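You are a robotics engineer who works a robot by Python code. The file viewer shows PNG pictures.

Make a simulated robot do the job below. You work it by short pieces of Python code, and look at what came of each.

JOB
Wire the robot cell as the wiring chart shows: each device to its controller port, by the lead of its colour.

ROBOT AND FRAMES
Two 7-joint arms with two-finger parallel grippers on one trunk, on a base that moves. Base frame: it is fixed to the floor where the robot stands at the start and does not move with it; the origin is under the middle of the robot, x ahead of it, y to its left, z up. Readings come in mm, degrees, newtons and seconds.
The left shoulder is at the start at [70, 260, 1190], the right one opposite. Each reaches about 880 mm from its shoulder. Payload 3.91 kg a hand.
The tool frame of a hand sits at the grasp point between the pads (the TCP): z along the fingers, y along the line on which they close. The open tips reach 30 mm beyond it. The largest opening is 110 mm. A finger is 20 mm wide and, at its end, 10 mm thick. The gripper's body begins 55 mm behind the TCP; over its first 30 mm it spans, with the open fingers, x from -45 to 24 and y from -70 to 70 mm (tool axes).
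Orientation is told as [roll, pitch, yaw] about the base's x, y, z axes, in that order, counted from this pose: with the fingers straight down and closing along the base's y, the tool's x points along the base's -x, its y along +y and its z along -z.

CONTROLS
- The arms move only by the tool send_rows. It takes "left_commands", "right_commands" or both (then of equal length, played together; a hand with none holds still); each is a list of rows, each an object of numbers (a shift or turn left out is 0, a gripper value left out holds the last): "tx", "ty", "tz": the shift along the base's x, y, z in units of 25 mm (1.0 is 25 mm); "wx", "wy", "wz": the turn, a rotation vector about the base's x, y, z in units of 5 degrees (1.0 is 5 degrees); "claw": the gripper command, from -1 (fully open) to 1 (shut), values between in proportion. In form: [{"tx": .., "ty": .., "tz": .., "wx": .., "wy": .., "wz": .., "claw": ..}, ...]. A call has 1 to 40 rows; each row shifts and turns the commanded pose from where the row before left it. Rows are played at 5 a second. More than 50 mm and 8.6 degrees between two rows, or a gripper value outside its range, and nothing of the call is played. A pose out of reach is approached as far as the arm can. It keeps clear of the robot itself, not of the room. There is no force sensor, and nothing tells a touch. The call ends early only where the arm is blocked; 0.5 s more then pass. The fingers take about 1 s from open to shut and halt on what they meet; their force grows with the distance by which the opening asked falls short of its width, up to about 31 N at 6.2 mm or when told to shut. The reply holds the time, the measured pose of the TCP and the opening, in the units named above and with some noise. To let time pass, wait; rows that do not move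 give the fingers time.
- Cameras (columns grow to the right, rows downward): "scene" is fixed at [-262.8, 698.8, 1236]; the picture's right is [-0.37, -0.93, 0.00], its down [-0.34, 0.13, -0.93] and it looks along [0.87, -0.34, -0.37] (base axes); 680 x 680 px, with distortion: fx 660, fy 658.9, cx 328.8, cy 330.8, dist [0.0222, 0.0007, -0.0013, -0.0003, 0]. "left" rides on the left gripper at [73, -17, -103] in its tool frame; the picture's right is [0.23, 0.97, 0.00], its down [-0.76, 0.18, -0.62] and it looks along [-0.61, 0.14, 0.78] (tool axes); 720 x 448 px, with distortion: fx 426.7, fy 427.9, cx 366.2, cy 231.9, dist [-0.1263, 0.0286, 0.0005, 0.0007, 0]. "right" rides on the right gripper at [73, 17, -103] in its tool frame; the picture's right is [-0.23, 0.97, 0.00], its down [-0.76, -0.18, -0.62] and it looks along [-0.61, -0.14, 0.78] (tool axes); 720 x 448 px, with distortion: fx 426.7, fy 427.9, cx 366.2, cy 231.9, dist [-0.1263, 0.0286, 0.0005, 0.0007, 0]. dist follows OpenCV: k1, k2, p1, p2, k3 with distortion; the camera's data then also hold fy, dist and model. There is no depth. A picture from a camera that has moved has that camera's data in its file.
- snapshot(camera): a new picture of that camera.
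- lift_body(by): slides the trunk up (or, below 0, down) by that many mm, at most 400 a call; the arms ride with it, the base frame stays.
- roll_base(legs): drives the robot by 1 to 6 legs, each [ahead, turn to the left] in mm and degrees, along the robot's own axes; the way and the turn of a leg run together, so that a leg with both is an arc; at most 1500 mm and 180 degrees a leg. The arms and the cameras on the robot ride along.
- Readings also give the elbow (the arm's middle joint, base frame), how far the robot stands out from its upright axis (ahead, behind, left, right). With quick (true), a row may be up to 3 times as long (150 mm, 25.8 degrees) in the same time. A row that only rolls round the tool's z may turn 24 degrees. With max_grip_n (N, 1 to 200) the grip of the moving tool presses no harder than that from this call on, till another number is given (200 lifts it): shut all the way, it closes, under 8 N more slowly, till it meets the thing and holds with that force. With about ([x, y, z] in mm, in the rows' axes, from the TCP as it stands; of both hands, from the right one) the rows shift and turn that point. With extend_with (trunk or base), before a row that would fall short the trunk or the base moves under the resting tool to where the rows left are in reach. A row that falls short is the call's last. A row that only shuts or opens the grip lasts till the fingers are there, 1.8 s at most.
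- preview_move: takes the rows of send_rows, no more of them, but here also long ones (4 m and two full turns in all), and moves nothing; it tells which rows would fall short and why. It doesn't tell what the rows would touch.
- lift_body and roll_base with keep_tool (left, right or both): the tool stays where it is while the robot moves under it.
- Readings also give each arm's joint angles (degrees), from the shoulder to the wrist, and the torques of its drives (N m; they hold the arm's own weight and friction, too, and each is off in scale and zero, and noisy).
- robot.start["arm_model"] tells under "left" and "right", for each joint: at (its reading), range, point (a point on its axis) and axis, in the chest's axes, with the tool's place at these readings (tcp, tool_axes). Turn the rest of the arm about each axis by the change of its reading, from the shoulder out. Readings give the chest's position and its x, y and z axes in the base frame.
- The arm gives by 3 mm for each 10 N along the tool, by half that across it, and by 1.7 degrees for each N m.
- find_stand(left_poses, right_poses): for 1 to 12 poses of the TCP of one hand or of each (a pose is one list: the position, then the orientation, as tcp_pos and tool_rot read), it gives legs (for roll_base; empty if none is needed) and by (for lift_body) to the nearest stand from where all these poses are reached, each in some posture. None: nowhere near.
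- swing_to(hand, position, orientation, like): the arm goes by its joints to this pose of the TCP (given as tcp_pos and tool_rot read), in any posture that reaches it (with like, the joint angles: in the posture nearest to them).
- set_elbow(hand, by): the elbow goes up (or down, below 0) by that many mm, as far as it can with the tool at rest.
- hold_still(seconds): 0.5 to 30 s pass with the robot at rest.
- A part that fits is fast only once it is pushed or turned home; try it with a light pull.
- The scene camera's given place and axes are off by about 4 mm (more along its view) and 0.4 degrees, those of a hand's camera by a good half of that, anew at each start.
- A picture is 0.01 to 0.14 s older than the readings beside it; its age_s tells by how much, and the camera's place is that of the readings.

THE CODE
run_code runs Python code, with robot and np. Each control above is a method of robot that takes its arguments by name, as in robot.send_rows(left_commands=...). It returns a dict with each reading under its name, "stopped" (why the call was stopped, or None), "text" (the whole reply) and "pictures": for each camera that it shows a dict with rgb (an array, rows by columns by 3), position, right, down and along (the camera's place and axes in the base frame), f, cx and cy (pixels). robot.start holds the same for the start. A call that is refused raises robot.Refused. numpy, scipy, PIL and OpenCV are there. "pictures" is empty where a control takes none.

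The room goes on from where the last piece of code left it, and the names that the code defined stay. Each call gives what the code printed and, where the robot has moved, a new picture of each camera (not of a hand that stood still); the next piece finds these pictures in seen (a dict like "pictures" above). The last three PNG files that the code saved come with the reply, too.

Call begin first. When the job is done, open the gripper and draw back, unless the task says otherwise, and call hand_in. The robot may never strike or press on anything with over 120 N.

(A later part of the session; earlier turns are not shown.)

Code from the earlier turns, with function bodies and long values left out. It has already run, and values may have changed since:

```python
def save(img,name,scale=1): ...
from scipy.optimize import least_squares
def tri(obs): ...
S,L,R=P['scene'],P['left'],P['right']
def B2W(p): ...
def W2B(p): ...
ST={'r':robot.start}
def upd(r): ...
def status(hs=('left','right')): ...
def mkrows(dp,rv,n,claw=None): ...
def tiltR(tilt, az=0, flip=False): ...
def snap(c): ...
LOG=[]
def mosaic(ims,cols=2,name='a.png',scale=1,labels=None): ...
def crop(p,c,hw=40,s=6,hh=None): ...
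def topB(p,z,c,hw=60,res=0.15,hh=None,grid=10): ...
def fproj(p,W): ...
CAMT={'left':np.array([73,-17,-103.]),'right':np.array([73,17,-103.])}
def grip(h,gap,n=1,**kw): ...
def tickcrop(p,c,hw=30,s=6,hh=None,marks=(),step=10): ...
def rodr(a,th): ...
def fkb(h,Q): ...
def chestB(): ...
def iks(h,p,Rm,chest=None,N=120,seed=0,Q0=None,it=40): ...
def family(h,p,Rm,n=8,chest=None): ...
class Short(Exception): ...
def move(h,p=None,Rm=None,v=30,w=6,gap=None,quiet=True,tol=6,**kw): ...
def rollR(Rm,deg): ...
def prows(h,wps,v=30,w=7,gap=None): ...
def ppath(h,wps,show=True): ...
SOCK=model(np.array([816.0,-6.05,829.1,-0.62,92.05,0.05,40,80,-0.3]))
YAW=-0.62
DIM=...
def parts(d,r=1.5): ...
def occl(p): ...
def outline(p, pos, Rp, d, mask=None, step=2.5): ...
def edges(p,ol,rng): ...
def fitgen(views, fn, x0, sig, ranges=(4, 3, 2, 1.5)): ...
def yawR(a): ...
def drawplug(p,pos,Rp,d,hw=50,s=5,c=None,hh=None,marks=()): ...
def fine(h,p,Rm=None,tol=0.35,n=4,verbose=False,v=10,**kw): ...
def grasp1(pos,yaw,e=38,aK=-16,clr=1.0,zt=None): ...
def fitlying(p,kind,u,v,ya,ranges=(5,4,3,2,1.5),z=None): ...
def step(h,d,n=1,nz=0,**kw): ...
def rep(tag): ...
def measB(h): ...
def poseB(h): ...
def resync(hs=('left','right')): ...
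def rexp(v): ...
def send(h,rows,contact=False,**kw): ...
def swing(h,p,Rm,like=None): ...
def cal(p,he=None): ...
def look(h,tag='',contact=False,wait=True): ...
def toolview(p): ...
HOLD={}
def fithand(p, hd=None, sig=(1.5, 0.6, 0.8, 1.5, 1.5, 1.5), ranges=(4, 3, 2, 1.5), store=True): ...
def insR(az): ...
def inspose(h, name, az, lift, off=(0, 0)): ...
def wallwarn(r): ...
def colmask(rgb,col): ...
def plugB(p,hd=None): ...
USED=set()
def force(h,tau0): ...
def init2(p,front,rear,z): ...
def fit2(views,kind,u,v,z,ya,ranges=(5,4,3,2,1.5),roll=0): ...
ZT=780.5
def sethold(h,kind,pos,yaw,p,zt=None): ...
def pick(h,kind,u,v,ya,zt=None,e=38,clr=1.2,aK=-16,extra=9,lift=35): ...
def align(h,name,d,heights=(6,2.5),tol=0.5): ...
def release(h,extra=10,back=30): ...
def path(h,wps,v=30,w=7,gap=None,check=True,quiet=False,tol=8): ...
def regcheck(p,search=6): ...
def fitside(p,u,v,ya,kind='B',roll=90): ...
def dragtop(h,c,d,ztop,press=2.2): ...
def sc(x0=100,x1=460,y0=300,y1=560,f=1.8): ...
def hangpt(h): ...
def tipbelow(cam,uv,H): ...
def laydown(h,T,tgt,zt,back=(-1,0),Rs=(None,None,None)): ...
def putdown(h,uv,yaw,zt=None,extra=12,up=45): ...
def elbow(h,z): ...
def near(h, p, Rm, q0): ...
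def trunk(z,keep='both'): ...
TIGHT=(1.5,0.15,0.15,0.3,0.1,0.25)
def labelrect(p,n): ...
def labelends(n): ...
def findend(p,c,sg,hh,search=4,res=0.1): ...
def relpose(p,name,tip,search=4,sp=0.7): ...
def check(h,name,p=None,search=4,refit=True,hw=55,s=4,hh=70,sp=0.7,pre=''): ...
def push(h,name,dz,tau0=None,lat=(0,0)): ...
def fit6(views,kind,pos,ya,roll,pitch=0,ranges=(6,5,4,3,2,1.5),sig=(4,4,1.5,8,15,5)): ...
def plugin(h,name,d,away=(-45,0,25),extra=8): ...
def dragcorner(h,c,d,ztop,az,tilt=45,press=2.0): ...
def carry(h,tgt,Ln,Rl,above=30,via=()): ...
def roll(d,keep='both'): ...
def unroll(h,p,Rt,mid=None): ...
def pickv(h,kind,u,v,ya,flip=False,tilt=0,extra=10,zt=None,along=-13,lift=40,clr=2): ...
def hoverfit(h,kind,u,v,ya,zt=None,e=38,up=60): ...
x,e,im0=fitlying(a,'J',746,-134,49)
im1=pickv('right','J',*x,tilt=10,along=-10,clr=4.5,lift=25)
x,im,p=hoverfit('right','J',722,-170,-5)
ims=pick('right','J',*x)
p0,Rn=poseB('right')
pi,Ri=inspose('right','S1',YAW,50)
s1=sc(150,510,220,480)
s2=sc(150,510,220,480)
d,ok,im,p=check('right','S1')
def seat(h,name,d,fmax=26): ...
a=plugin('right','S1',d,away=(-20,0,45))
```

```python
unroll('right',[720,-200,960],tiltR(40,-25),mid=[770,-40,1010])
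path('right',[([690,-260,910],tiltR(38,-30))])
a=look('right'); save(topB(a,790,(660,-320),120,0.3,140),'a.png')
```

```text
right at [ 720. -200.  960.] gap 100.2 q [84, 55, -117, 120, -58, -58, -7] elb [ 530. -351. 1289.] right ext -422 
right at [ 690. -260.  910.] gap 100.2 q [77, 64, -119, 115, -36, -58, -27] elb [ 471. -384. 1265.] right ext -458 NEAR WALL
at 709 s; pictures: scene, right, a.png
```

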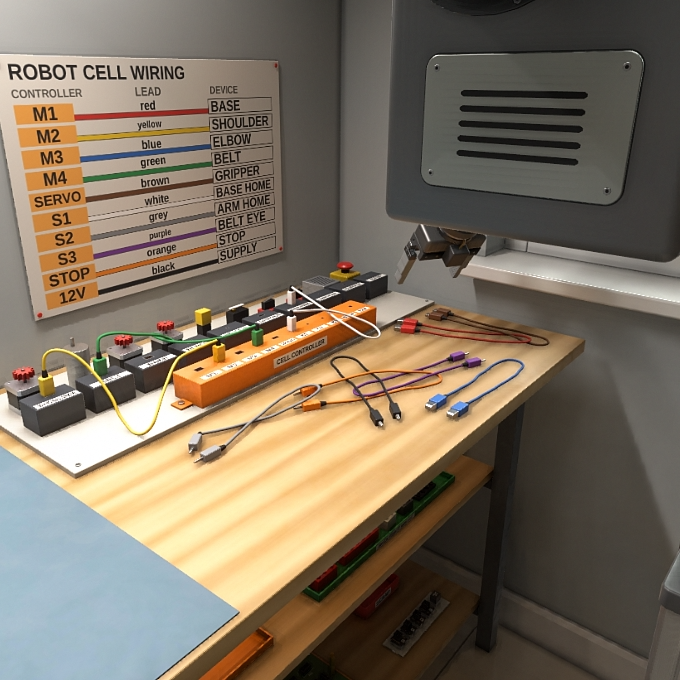

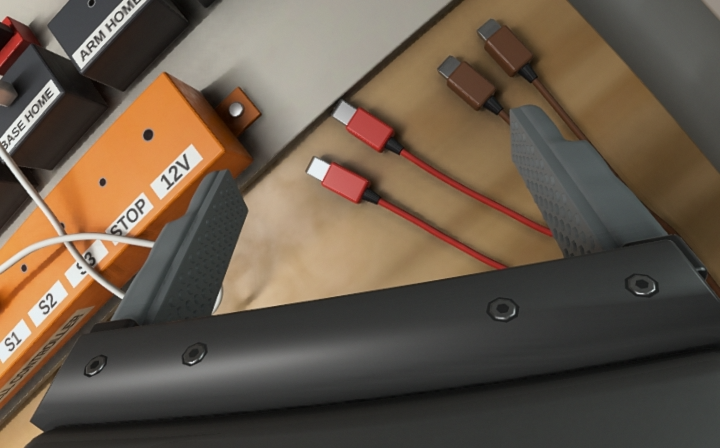

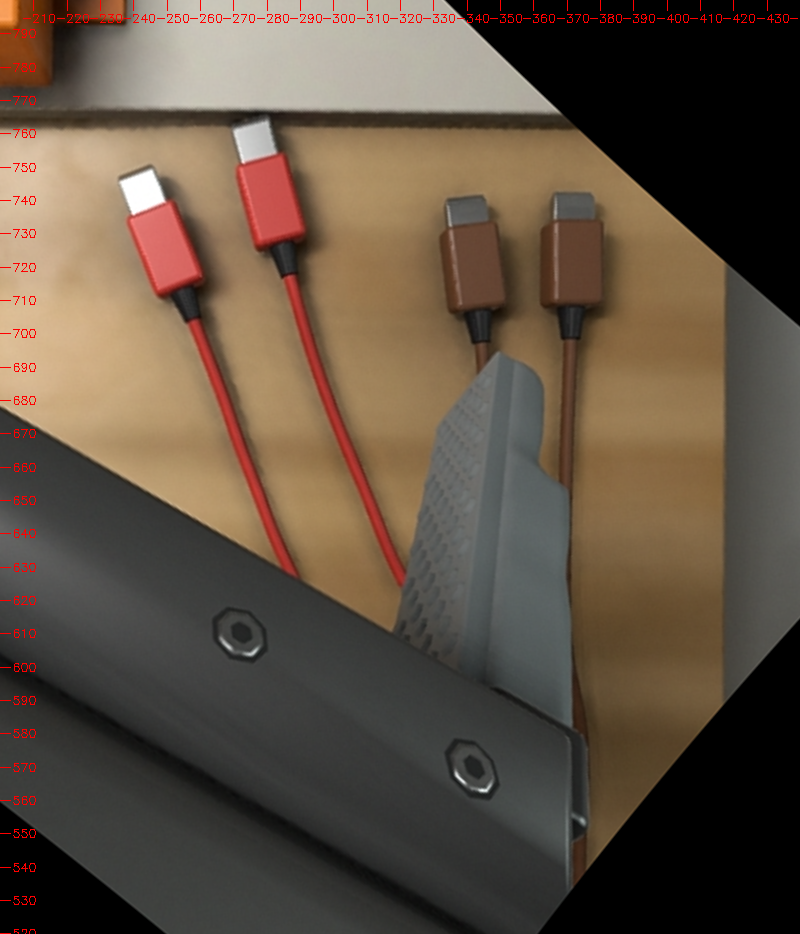

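```python
BOXES={'sill':([-200,-600,853],[707,-382,894]),'wall':([680,-900,0],[1100,-465,2500]),'wallLow':([-200,-900,0],[700,-465,892]),'window':([-200,-900,0],[700,-535,2500]),'back':([1055,-600,0],[1200,2000,2500])}
def clearance(h,q):
    x,Rx,pts,_=fkb(h,np.array(q,float)[None]); c,Rc=chestB(); pts=pts[0]@Rc.T+c; t=Rc@x[0]+c; Rt=Rc@Rx[0]
    sp=[(pts[3],78),(pts[4],62),(pts[5],60),(pts[6],45),((pts[3]+pts[4])/2,55),((pts[2]+pts[3])/2,60)]
    sp+=[(t+Rt@np.array([xx,yy,zz]),3) for xx in(-24,24) for yy in(-70,70) for zz in(-55,-100)]+[(t+Rt@np.array([-45,yy,zz]),3) for yy in(-20,20) for zz in(-55,-105)]+[(t+Rt@(CAMT[h]+[8,0,-10]),25)]
    return {k:int(min(np.linalg.norm(np.maximum(0,np.maximum(np.array(lo)-p,p-np.array(hi))))-r for p,r in sp)) for k,(lo,hi) in BOXES.items()}
def famclear(h,p,Rm,n=6):
    Q,mar,pts=iks(h,p,Rm,None,200); o=np.argsort(pts[:,3,2])
    for i in o[np.linspace(0,len(o)-1,n).astype(int)] if len(o) else []: print('  ',np.round(Q[i]).astype(int).tolist(),int(mar[i]),'elb',np.round(pts[i,3]),clearance(h,Q[i]))
x,e,im0=fitlying(a,'B',737,-245,19); print(x,e); print(clearance('right',ST['r']['right_joint angles']))
G,RG=grasp1(x[:2],x[2],40); famclear('right',G,RG); ppath('right',[(G+[0,0,60],RG),(G,RG)])
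```

```text
[ 737.1  -244.64   21.72] 0.645904669226483
{'sill': 95, 'wall': 144, 'wallLow': 166, 'window': 71, 'back': 339}
   [14, 6, 67, 74, -83, -50, 172] 0 elb [ 401. -124.  966.] {'sill': -6, 'wall': 111, 'wallLow': 74, 'window': 142, 'back': 344}
   [43, -4, 89, 79, 66, -95, 9] 18 elb [ 557.  -62. 1048.] {'sill': 20, 'wall': 111, 'wallLow': 99, 'window': 164, 'back': 344}
   [46, -7, 114, 85, -34, -95, 84] 15 elb [ 563.  -36. 1054.] {'sill': 20, 'wall': 111, 'wallLow': 99, 'window': 164, 'back': 344}
   [13, 63, -58, 87, 1, -2, -120] 52 elb [ 353. -381. 1141.] {'sill': 20, 'wall': 111, 'wallLow': 94, 'window': 76, 'back': 344}
   [40, 65, -101, 86, 18, -4, -107] 46 elb [ 406. -387. 1179.] {'sill': 20, 'wall': 111, 'wallLow': 92, 'window': 70, 'back': 344}
   [65, 57, -147, 84, 39, -10, -91] 0 elb [ 481. -365. 1209.] {'sill': 20, 'wall': 111, 'wallLow': 86, 'window': 91, 'back': 344}
10 every row is in reach
at 709 s; pictures: scene
```

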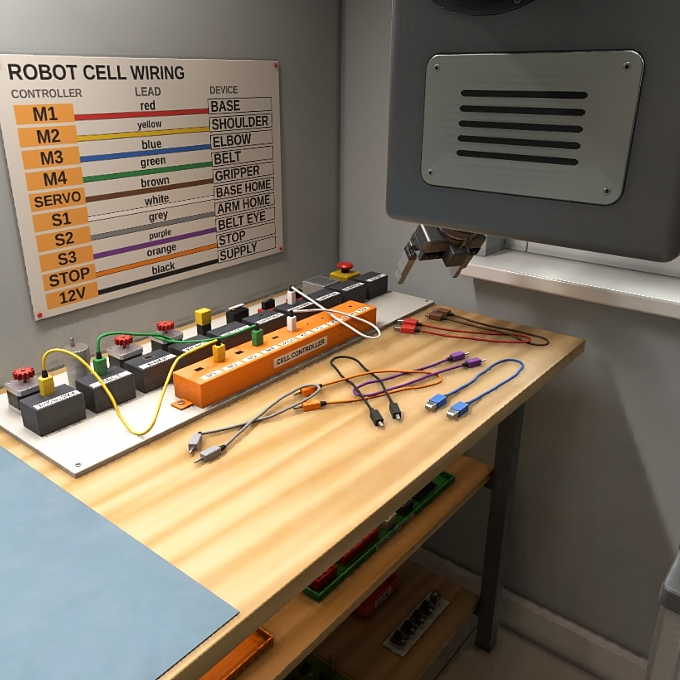

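```python
path('right',[(G+[0,0,70],RG)],gap=40); print(clearance('right',ST['r']['right_joint angles']))
ims=pick('right','B',*x,e=40); print(clearance('right',ST['r']['right_joint angles']))
mosaic(ims,2,'a.png')
ims=[]
for q,t,az in (([700,-260,950],50,5),([740,-270,1080],55,-10),([790,-280,1200],62,-10),([820,-280,1320],68,-10)):
    path('right',[(q,tiltR(t,az))],v=12); ims.append(sc(280,640,200,460,1.5))
mosaic(ims,2,'b.png')
```

```text
right at [ 706. -257.  879.] gap 39.6 q [62, 72, -122, 99, 18, -8, -103] elb [ 409. -406. 1243.] right ext -476 NEAR WALL
{'sill': 35, 'wall': 110, 'wallLow': 110, 'window': 49, 'back': 343}
WARNING near right wall [519.0, 284.0, 682.0, 668.0]
  lying [ 737.94 -244.57   21.93] 0.74 tool-G [ 0.31  0.77 21.92]
WARNING near right wall [519.0, 284.0, 682.0, 663.0]
  lying [ 737.3  -244.93   21.66] 0.6 tool-G [-0.67 -0.07  8.36]
WARNING near right wall [519.0, 284.0, 682.0, 660.0]
  lying [ 737.67 -244.43   22.17] 0.82 tool-G [ 0.27  0.5  -0.09]
WARNING near right wall [517.0, 284.0, 682.0, 673.0]
  held gap 15.2 shift [ 0.76 -0.14 -1.4   0.07  0.03 -0.01] 0.79 [ 3.41  0.14 40.68]
{'sill': 24, 'wall': 111, 'wallLow': 107, 'window': 61, 'back': 343}
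right at [ 700. -260.  950.] gap 15.2 q [67, 80, -116, 116, 10, -31, -95] elb [ 372. -424. 1276.] right ext -491 NEAR WALL
right at [ 740. -270. 1080.] gap 15.2 q [81, 83, -102, 126, -23, -48, -68] elb [ 367. -425. 1307.] right ext -494 NEAR WALL
right at [ 790. -280. 1200.] gap 15.2 q [99, 80, -96, 123, -45, -42, -56] elb [ 388. -421. 1334.] right ext -489 NEAR WALL
right at [ 820. -280. 1320.] gap 15.2 q [112, 74, -90, 117, -58, -37, -50] elb [ 415. -411. 1372.] right ext -477 NEAR WALL
at 729 s; pictures: scene, right, a.png, b.png
```

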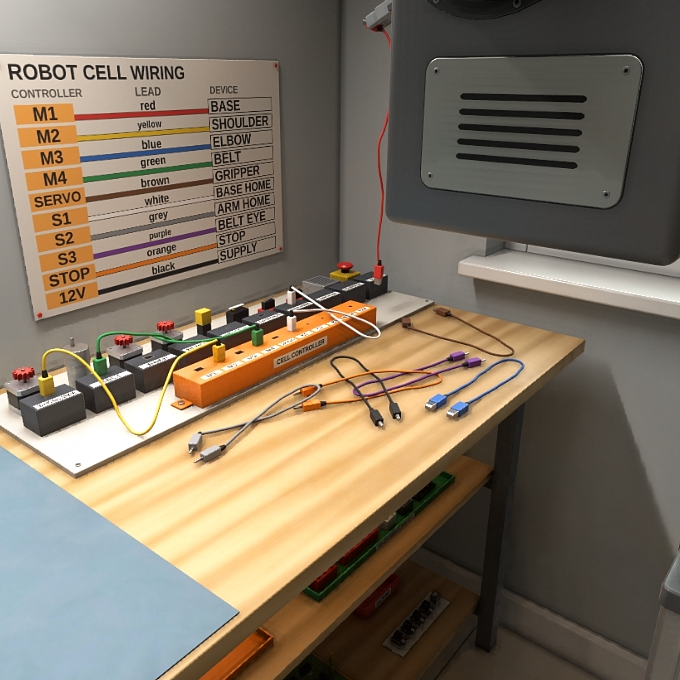

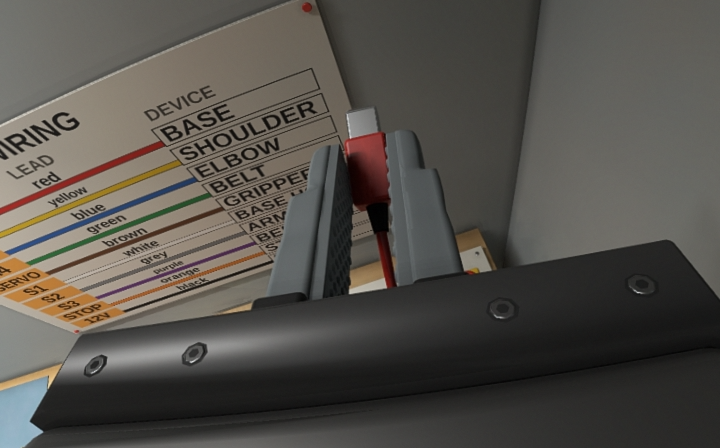

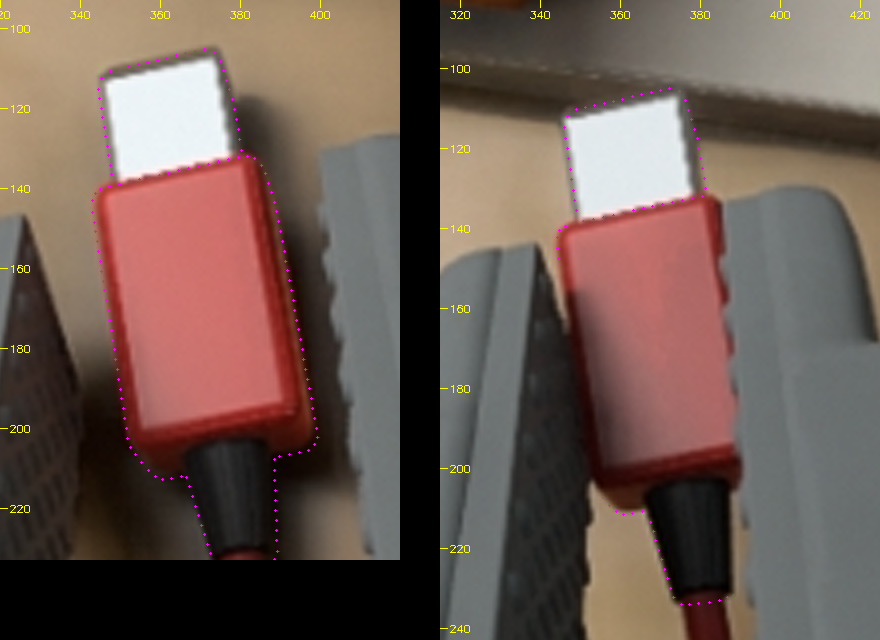

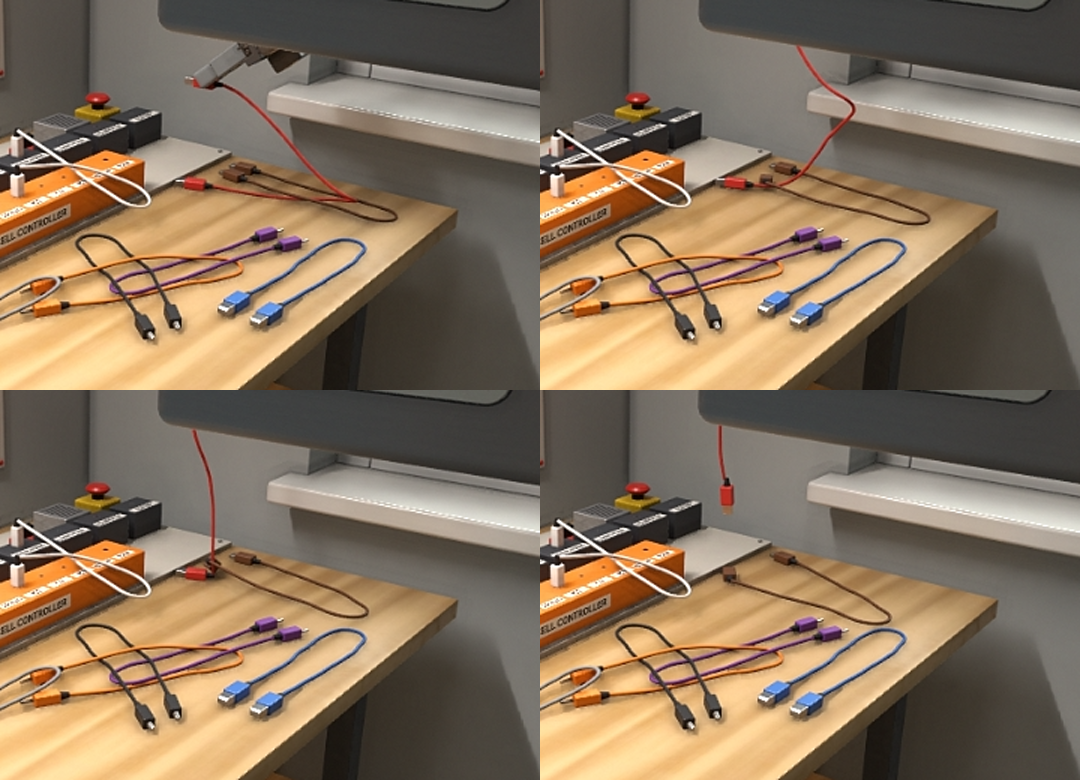

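```python
import inspect
_src_fitgen=True
def fitgen(views,fn,x0,sig,ranges=(4,3,2,1.5)):
    x=np.array(x0,float);x0=x.copy(); masks=[occl(p) for p in views]
    for rng in ranges:
        D=[]
        for p,m in zip(views,masks):
            ol=outline(p,*fn(x,p),m)
            if len(ol)<4: continue
            T,w=edges(p,ol,rng); D.append((p,np.array([o[0] for o in ol]),np.array([o[1] for o in ol]),np.array([o[2] for o in ol]),np.array([o[3] for o in ol]),np.array([o[5] for o in ol]),T,w))
        def res(x):
            out=[]
            for p,k,a,b,f,N,T,w in D:
                pos,Rp,d=fn(x,p); PS=parts(d); off=np.cumsum([0]+[len(v) for v in PS])[k]; V=np.concatenate(PS)
                Q=V[a+off]*(1-f[:,None])+V[b+off]*f[:,None]
                out.append(((fproj(p,B2W(Q@Rp.T+pos))-T)*N).sum(1)*w*np.where(k==2,0.5,1))
            return np.r_[np.concatenate(out+[np.zeros(0)]),np.tile((x-x0)/sig/8,64)]
        s=least_squares(res,x,loss='soft_l1',f_scale=0.5); x=s.x
    return x,np.sqrt(np.mean(s.fun[:-64*len(x)]**2))
hd=HOLD['right']; hd['p']=hd['p']+0.7*hd['R'][:,2]; print(fithand(cal(LOG[-1]),sig=TIGHT)[0],HOLD['right']['p'])
H=hangpt('right'); T=tipbelow(S,(378,285),H); print(H,T,H[2]-T[2]); LR=H[2]-T[2]
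wps=[([850,-270,1410],tiltR(68,-10)),([860,0,1410],tiltR(62,0)),([790,230,1400],tiltR(62,15))]
path('right',wps,v=12); upd(robot.hold_still(seconds=3))
```

```text
[-0.27 -0.1  -0.09  0.07  0.03 -0.02] [ 3.7   0.25 40.08]
[ 824.26 -281.   1297.31] [ 819.09 -284.56  846.81] 450.5081794293326
right at [ 790.  230. 1400.] gap 15.2 q [136, 4, -100, 108, -70, -20, 2] elb [ 563.  -51. 1589.] right ext -119
at 747 s; pictures: scene, right
```

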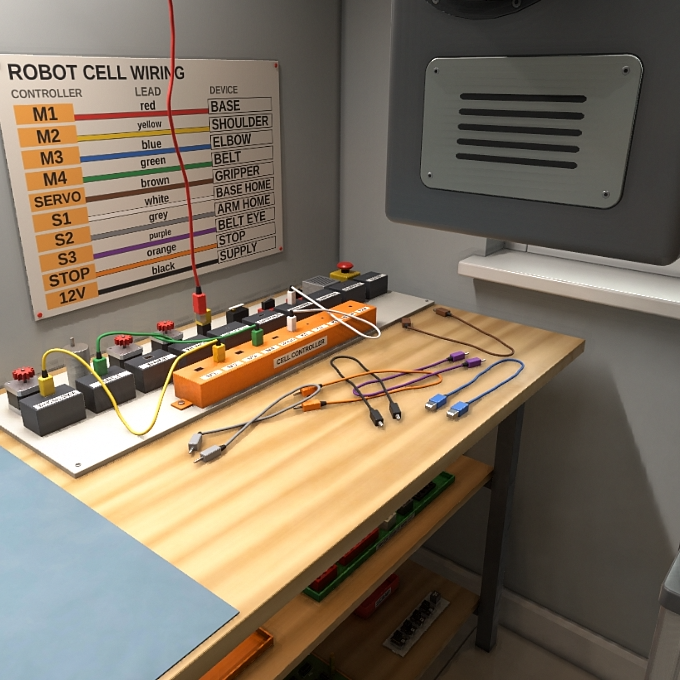

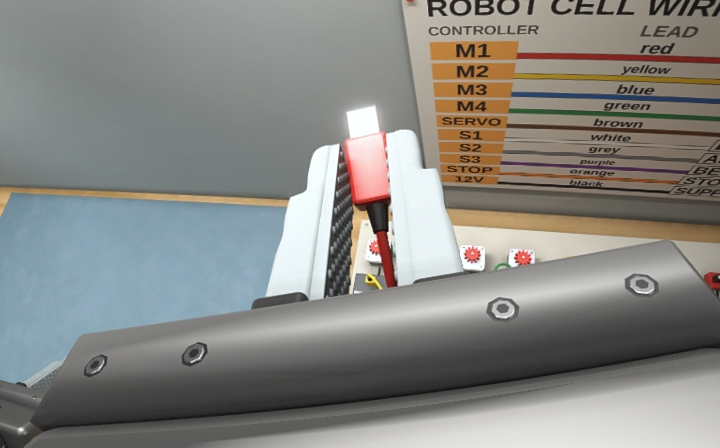

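```python
H=carry('right',(745,215),LR,tiltR(58,15),30)
path('left',[([680,520,1050],tiltR(55,-35)),([690,430,950],tiltR(68,-70))],gap=110)
o=look('left'); s=snap('scene'); c=fproj(o,B2W(H-[0,0,LR-20]))[0]; c2=fproj(s,B2W(H-[0,0,LR-20]))[0]
mosaic([tickcrop(o,np.round(c),50,6,50,marks=[c]),tickcrop(s,np.round(c2),37.5,8,37.5,marks=[c2])],2,'a.png')
```

```text
right at [ 744.  215. 1284.] gap 15.2 q [133, -1, -108, 124, -72, -29, 23] elb [ 583.  -20. 1574.] right ext -114 
left at [691. 431. 950.] gap 110.1 q [68, 60, -121, 107, 14, 16, -124] elb [ 494.  781. 1232.] right ext -114
at 758 s; pictures: scene, right, left, a.png
```

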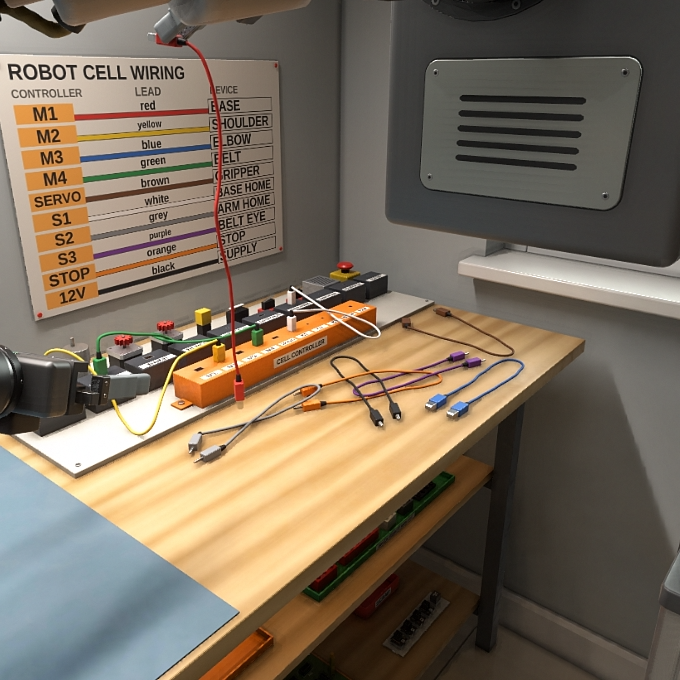

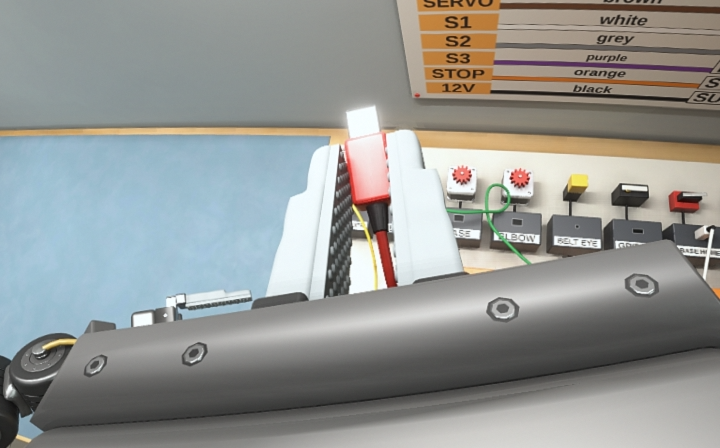

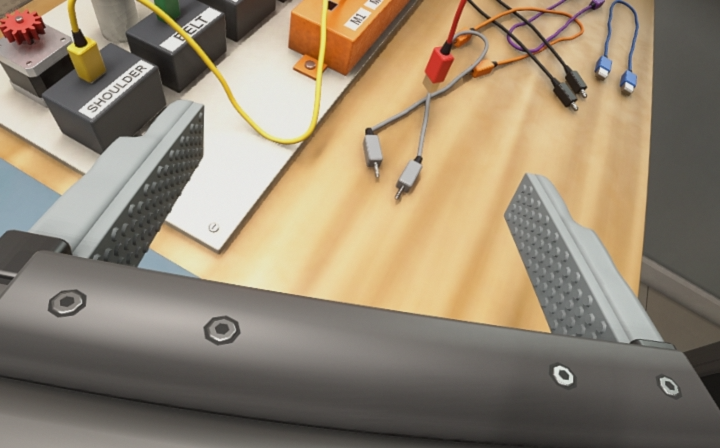

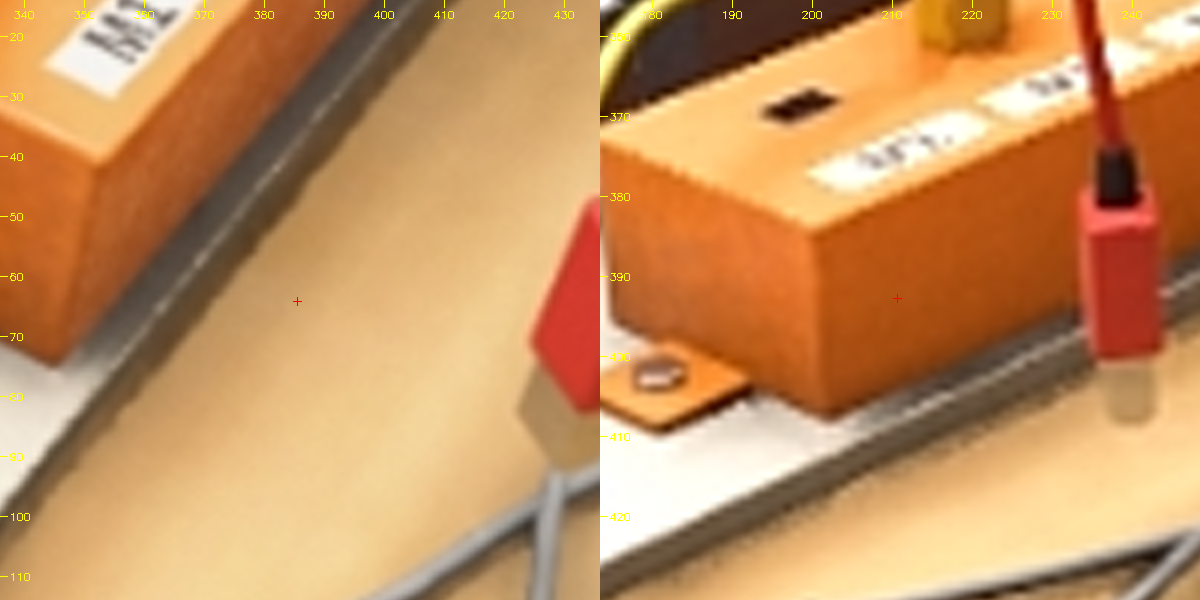

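```python
import inspect
status()
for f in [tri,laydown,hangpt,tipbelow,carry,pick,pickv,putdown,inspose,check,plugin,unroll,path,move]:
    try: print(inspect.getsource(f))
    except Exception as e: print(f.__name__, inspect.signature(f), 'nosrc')
print(HOLD)
print(DIM)
print(SOCK)
```

```text
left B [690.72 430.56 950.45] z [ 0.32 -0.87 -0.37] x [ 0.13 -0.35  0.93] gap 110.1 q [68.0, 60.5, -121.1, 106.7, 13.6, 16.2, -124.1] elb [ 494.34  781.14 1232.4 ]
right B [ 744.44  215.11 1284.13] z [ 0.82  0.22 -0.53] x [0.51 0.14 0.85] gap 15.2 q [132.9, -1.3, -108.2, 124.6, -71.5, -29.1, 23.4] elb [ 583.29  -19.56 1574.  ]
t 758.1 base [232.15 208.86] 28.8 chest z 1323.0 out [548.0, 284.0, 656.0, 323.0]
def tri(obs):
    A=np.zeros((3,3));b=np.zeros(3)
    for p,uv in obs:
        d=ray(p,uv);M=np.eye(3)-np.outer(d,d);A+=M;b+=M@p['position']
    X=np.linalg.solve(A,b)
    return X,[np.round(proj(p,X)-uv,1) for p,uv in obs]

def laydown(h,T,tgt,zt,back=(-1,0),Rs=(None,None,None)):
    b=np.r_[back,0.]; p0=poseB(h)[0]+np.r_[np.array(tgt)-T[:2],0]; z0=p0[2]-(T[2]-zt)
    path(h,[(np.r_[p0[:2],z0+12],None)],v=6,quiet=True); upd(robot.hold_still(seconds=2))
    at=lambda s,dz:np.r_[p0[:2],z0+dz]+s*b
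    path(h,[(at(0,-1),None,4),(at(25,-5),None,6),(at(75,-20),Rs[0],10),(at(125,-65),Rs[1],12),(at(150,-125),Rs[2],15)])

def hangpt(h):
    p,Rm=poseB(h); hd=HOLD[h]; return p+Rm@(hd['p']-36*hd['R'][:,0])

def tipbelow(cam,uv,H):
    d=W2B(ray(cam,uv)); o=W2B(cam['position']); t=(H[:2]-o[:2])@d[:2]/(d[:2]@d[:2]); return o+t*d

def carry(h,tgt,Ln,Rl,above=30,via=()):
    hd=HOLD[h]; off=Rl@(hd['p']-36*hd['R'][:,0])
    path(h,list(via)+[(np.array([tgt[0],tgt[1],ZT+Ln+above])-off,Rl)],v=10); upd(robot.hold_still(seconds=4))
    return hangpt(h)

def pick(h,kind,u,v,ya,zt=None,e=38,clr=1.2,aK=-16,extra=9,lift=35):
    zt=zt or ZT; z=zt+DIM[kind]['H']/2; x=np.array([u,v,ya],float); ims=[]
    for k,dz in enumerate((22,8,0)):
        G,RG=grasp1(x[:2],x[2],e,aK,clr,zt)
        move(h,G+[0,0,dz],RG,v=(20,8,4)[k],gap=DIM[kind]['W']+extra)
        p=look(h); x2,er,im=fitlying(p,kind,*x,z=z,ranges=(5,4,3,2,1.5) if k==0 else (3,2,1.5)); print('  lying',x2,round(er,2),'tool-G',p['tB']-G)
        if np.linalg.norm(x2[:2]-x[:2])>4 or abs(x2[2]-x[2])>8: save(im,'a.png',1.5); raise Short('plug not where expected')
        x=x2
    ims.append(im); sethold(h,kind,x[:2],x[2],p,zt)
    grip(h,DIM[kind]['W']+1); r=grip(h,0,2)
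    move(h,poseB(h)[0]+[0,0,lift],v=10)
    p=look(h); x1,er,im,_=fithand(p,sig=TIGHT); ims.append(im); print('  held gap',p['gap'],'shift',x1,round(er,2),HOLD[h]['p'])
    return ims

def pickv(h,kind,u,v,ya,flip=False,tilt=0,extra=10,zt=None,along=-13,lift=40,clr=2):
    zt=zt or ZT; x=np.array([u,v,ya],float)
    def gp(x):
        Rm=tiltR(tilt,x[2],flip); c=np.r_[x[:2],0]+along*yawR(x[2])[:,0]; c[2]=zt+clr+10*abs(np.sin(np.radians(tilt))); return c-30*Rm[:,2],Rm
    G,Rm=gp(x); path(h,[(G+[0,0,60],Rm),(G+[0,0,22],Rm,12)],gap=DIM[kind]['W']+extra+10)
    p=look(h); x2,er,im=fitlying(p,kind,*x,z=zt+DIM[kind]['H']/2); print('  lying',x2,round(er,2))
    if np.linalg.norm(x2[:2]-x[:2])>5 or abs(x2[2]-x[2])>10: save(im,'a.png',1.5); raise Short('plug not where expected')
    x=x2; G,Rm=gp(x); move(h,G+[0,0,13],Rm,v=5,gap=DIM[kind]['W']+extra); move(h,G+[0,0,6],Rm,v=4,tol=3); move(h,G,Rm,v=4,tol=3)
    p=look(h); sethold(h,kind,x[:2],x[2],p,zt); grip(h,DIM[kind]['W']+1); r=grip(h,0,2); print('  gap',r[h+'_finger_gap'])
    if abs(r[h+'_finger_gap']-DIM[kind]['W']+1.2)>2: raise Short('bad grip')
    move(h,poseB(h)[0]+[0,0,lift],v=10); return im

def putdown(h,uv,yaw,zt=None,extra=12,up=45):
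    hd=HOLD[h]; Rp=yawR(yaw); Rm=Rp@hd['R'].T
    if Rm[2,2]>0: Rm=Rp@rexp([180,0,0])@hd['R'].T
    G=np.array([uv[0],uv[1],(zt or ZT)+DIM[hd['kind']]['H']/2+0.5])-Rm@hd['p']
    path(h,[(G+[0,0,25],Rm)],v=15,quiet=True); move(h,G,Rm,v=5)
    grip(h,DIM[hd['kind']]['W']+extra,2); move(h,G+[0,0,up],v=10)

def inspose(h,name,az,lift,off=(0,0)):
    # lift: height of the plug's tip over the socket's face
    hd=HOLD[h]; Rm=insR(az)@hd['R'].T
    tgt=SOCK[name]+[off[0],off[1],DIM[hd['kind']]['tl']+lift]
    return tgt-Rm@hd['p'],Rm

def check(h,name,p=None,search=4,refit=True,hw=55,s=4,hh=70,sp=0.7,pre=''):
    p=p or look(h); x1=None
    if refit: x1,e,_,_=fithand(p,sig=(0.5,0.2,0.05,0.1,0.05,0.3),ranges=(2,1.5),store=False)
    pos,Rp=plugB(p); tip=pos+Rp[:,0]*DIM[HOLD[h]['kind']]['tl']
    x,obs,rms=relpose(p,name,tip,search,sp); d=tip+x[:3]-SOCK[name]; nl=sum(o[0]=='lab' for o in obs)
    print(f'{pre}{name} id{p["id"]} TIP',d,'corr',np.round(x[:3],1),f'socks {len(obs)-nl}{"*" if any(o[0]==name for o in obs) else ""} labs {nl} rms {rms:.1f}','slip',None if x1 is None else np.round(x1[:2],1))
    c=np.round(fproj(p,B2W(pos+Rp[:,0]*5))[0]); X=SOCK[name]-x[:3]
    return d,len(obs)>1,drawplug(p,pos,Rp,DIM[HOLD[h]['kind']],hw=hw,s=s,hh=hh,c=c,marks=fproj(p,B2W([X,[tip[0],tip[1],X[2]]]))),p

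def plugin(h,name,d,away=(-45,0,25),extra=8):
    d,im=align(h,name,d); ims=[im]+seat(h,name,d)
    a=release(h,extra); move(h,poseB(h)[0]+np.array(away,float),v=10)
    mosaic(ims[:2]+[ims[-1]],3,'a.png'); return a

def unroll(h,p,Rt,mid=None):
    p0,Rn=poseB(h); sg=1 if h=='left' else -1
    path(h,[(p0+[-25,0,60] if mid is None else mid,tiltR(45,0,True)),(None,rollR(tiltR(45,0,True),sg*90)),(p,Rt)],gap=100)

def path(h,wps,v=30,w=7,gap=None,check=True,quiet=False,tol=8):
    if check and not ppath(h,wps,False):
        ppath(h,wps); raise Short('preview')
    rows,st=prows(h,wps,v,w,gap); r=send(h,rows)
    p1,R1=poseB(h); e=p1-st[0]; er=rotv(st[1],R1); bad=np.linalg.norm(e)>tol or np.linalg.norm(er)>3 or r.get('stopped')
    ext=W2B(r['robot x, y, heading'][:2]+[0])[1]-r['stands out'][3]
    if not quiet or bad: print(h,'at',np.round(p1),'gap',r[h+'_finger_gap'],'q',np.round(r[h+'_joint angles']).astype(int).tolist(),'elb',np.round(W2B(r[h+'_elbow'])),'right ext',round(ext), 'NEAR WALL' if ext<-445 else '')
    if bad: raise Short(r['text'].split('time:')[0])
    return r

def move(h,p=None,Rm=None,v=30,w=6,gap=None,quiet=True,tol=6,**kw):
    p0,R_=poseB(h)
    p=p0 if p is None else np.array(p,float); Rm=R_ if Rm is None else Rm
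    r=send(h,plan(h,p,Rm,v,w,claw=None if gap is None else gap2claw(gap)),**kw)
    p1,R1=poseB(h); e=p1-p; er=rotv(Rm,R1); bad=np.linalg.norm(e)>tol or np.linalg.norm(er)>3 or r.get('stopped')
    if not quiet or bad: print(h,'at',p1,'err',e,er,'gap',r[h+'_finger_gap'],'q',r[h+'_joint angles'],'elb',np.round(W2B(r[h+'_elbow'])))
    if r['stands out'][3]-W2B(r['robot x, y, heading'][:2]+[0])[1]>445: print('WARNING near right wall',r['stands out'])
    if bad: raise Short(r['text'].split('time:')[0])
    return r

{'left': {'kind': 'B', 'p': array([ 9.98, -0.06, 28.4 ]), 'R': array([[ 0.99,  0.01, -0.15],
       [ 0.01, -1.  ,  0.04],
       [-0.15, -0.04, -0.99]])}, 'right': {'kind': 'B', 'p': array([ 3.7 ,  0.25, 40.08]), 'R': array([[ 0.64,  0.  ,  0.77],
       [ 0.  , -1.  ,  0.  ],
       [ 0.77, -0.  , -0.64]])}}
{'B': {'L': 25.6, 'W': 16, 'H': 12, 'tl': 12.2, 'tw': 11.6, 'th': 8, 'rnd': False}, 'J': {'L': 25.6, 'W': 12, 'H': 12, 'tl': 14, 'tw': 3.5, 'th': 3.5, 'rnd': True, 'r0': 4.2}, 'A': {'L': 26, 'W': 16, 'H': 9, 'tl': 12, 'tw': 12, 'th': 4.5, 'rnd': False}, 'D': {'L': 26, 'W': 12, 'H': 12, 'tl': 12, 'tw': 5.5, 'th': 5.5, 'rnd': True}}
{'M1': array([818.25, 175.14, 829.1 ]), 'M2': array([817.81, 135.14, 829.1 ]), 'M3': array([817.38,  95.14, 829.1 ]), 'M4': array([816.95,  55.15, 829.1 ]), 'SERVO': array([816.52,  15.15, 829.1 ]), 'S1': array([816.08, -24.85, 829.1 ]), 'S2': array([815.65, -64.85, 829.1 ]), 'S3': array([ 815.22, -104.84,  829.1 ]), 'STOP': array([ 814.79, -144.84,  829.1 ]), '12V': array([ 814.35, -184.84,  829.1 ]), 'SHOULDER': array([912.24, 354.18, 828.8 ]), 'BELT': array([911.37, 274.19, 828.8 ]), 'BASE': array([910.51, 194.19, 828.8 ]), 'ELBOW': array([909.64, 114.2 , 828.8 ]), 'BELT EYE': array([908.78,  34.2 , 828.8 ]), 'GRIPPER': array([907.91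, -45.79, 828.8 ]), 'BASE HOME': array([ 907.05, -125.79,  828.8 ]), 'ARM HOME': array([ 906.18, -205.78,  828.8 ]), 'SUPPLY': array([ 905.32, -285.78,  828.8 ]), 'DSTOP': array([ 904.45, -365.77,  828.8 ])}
at 758 s; pictures: none, as the robot has not moved
```

```python
s_=snap('scene'); save(s_['rgb'],'a.png',1.5)
save(o['rgb'],'b.png',1.5)
```

```text
at 758 s; pictures: a.png, b.png
```

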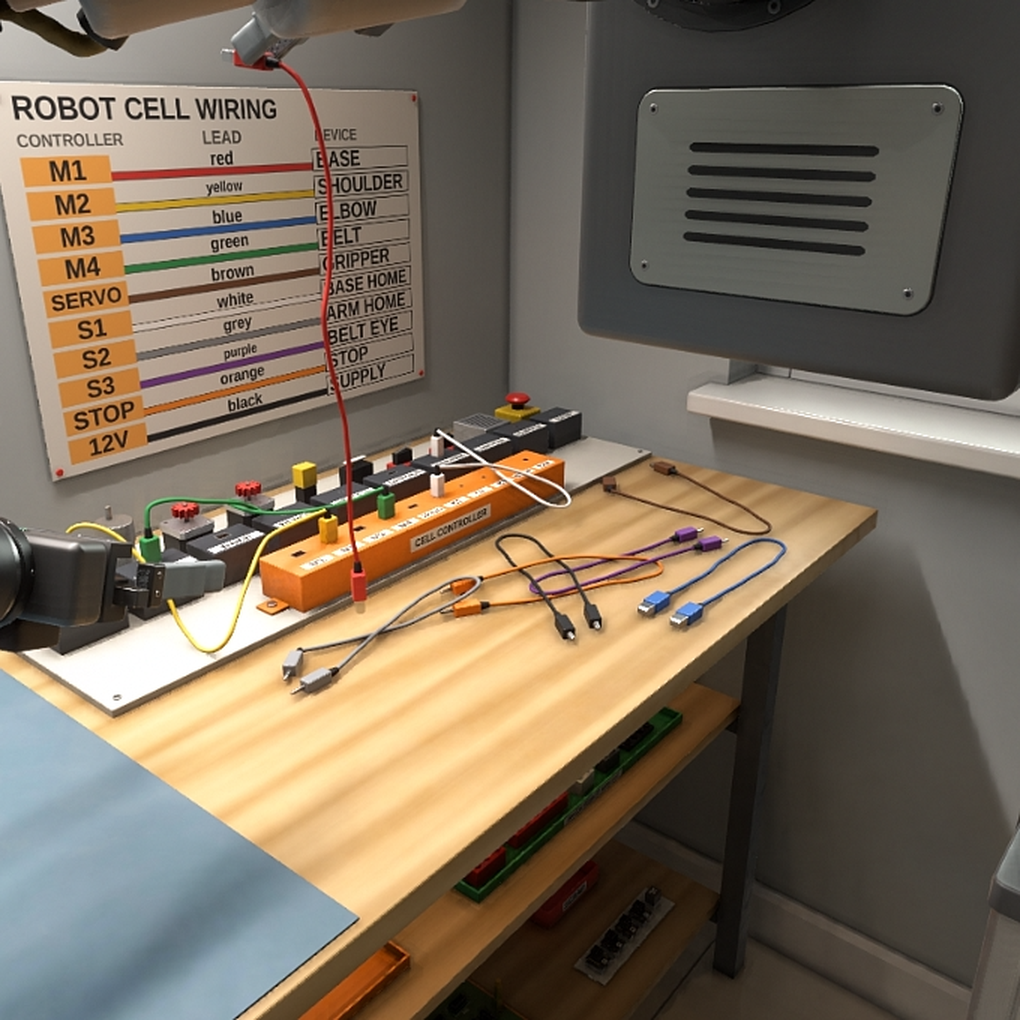

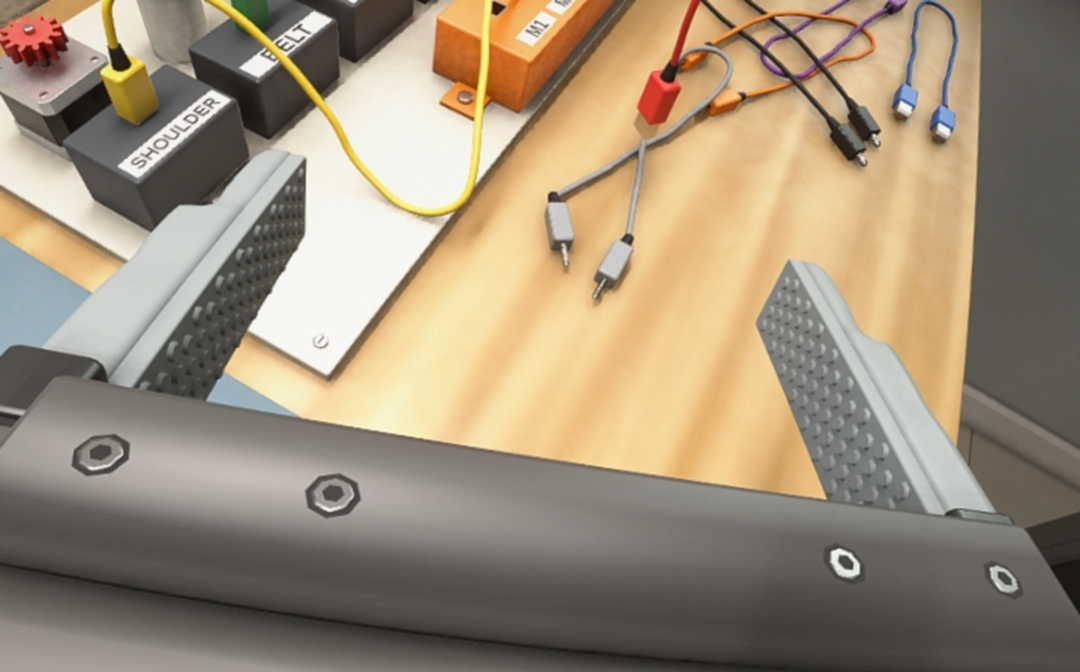

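```python
T,res=tri([(S,np.array([240,408.5])),(o,np.array([429,91.]))]); T=W2B(T); print(T,res,W2B(S['position']))
im=topB(o,ZT+3,(680,170),hw=200,res=0.45,hh=150,grid=20); save(im,'a.png')
x,e,Rf,ims=fit6([o],'B',T+[0,0,12],39,0,pitch=90,sig=(4,4,4,20,20,10)); print(x,e,Rf)
mosaic(ims+[crop(s_,(240,395),22,10)],2,'b.png')
```

```text
[704.69 199.81 813.7 ] [array([-0.,  0.]), array([ 0., -0.])] [ 115.38  737.61 1236.  ]
[706.6  197.24 826.87  42.84  -4.    90.14] 0.2632052365134303 [[-0.   -0.73  0.68]
 [-0.    0.68  0.73]
 [-1.    0.   -0.  ]]
at 758 s; pictures: a.png, b.png
```

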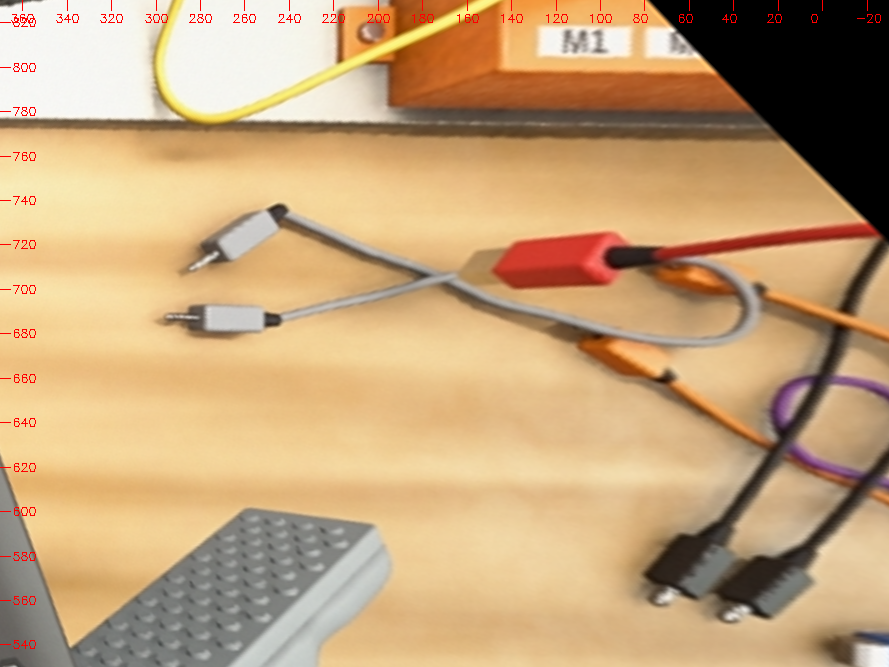

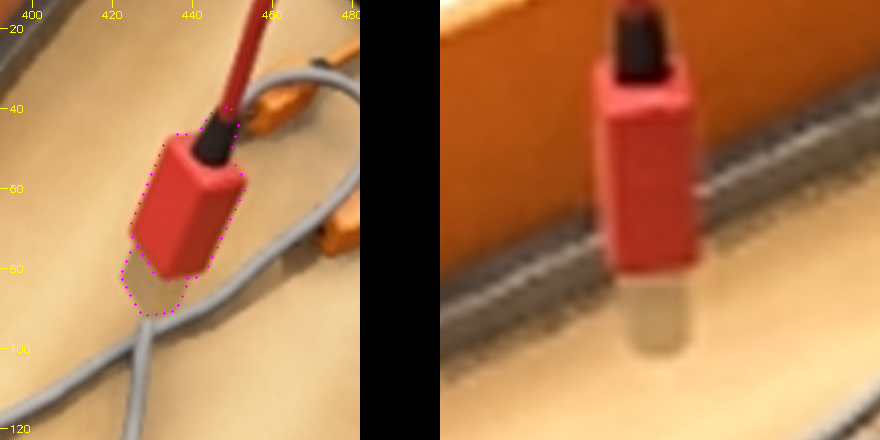

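```python
T=np.array([706.6,197.3,814.6])
def laywps(h,T,tgt,zt,back,Rs):
    b=np.r_[back,0.]; p0=poseB(h)[0]+np.r_[np.array(tgt)-T[:2],0]; z0=p0[2]-(T[2]-zt)
    at=lambda s,dz:np.r_[p0[:2],z0+dz]+s*b
    return [(at(0,12),None),(at(0,-1),None,4),(at(25,-5),None,6),(at(75,-20),Rs[0],10),(at(125,-65),Rs[1],12),(at(150,-125),Rs[2],15)]
w=laywps('right',T,(760,185),ZT,(-0.68,-0.73),(None,tiltR(55,15),tiltR(50,15)))
print([np.round(x[0]) for x in w]); print(ppath('right',w))
```

```text
[array([ 798.,  203., 1262.]), array([ 798.,  203., 1249.]), array([ 781.,  185., 1245.]), array([ 747.,  148., 1230.]), array([ 713.,  112., 1185.]), array([ 696.,   93., 1125.])]
28 every row is in reach
True
at 758 s; pictures: scene
```

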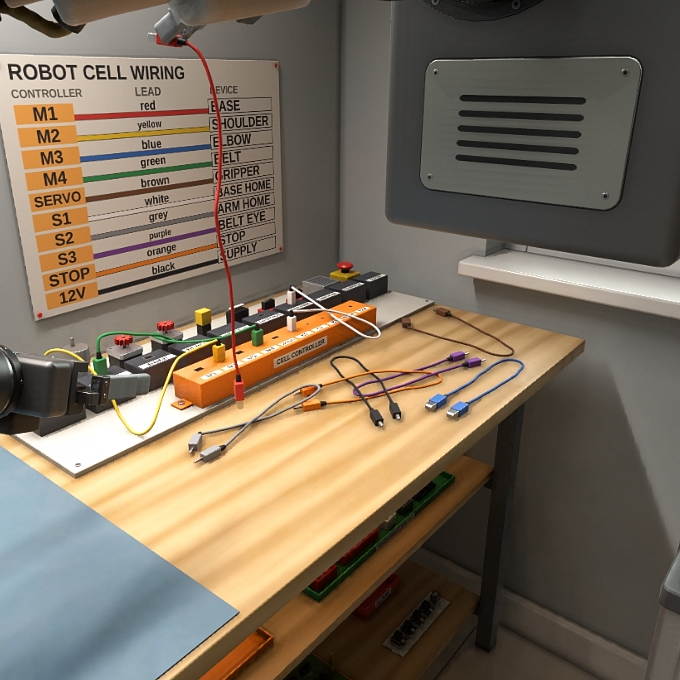

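```python
laydown('right',T,(756,183),ZT,back=(-0.68,-0.73),Rs=(None,tiltR(55,15),tiltR(50,15)))
o=look('left'); save(topB(o,ZT+6,(720,170),hw=120,res=0.3,hh=90,grid=20),'a.png')
```

```text
right at [ 691.   91. 1125.] gap 15.2 q [129, -12, -146, 144, -48, -58, 37] elb [ 598.   36. 1534.] right ext -118
at 770 s; pictures: scene, right, a.png
```

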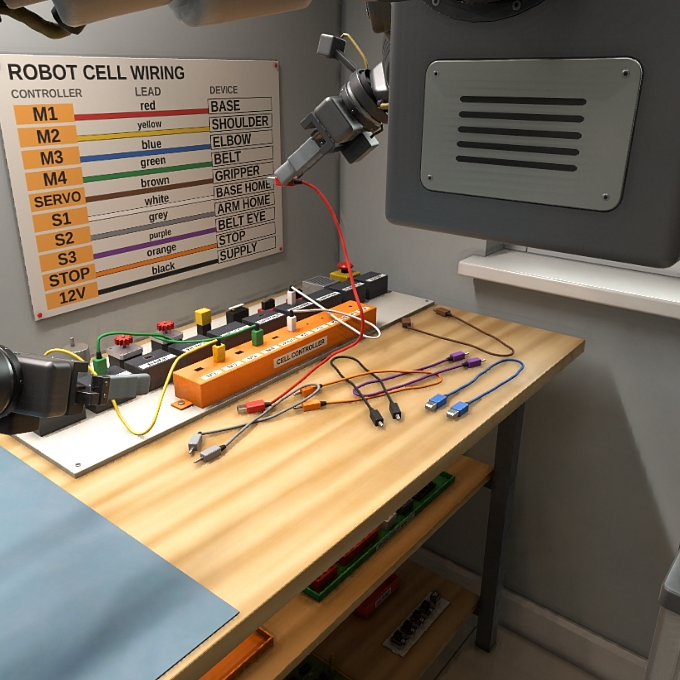

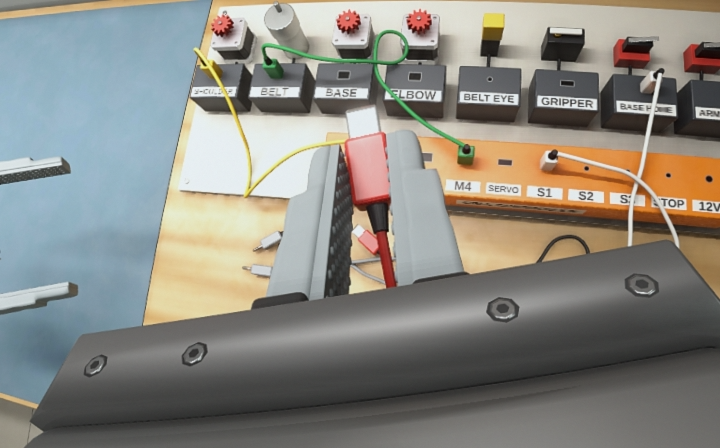

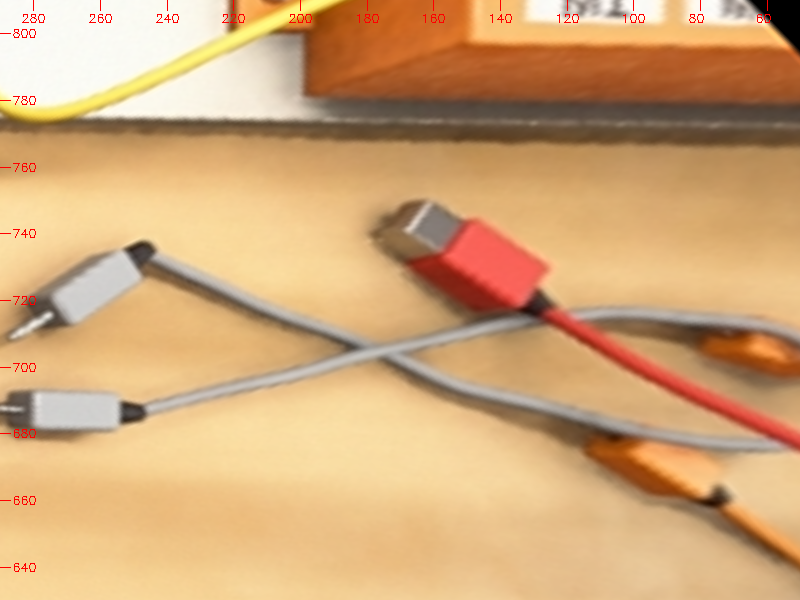

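```python
path('left',[((680,520,1050),tiltR(55,-35)),((700,600,1130),tiltR(40,0))])
h='right'; p0,Rn=poseB(h); pi,Ri=inspose(h,'BASE',YAW,50); print(pi,Ri[:,2])
w=[((720,120,1040),tiltR(45,5)),((750,140,1000),rollR(tiltR(45,5),90)),((800,170,975),Ri),(pi+[-45,0,0],Ri)]
print(ppath(h,w))
```

```text
left at [ 699.  600. 1130.] gap 110.1 q [112, 73, -111, 140, -68, -32, -28] elb [ 440.  820. 1362.] right ext -118 
[887.68 194.15 924.16] [ 0.64 -0.01 -0.77]
34 every row is in reach
True
at 773 s; pictures: scene, left
```

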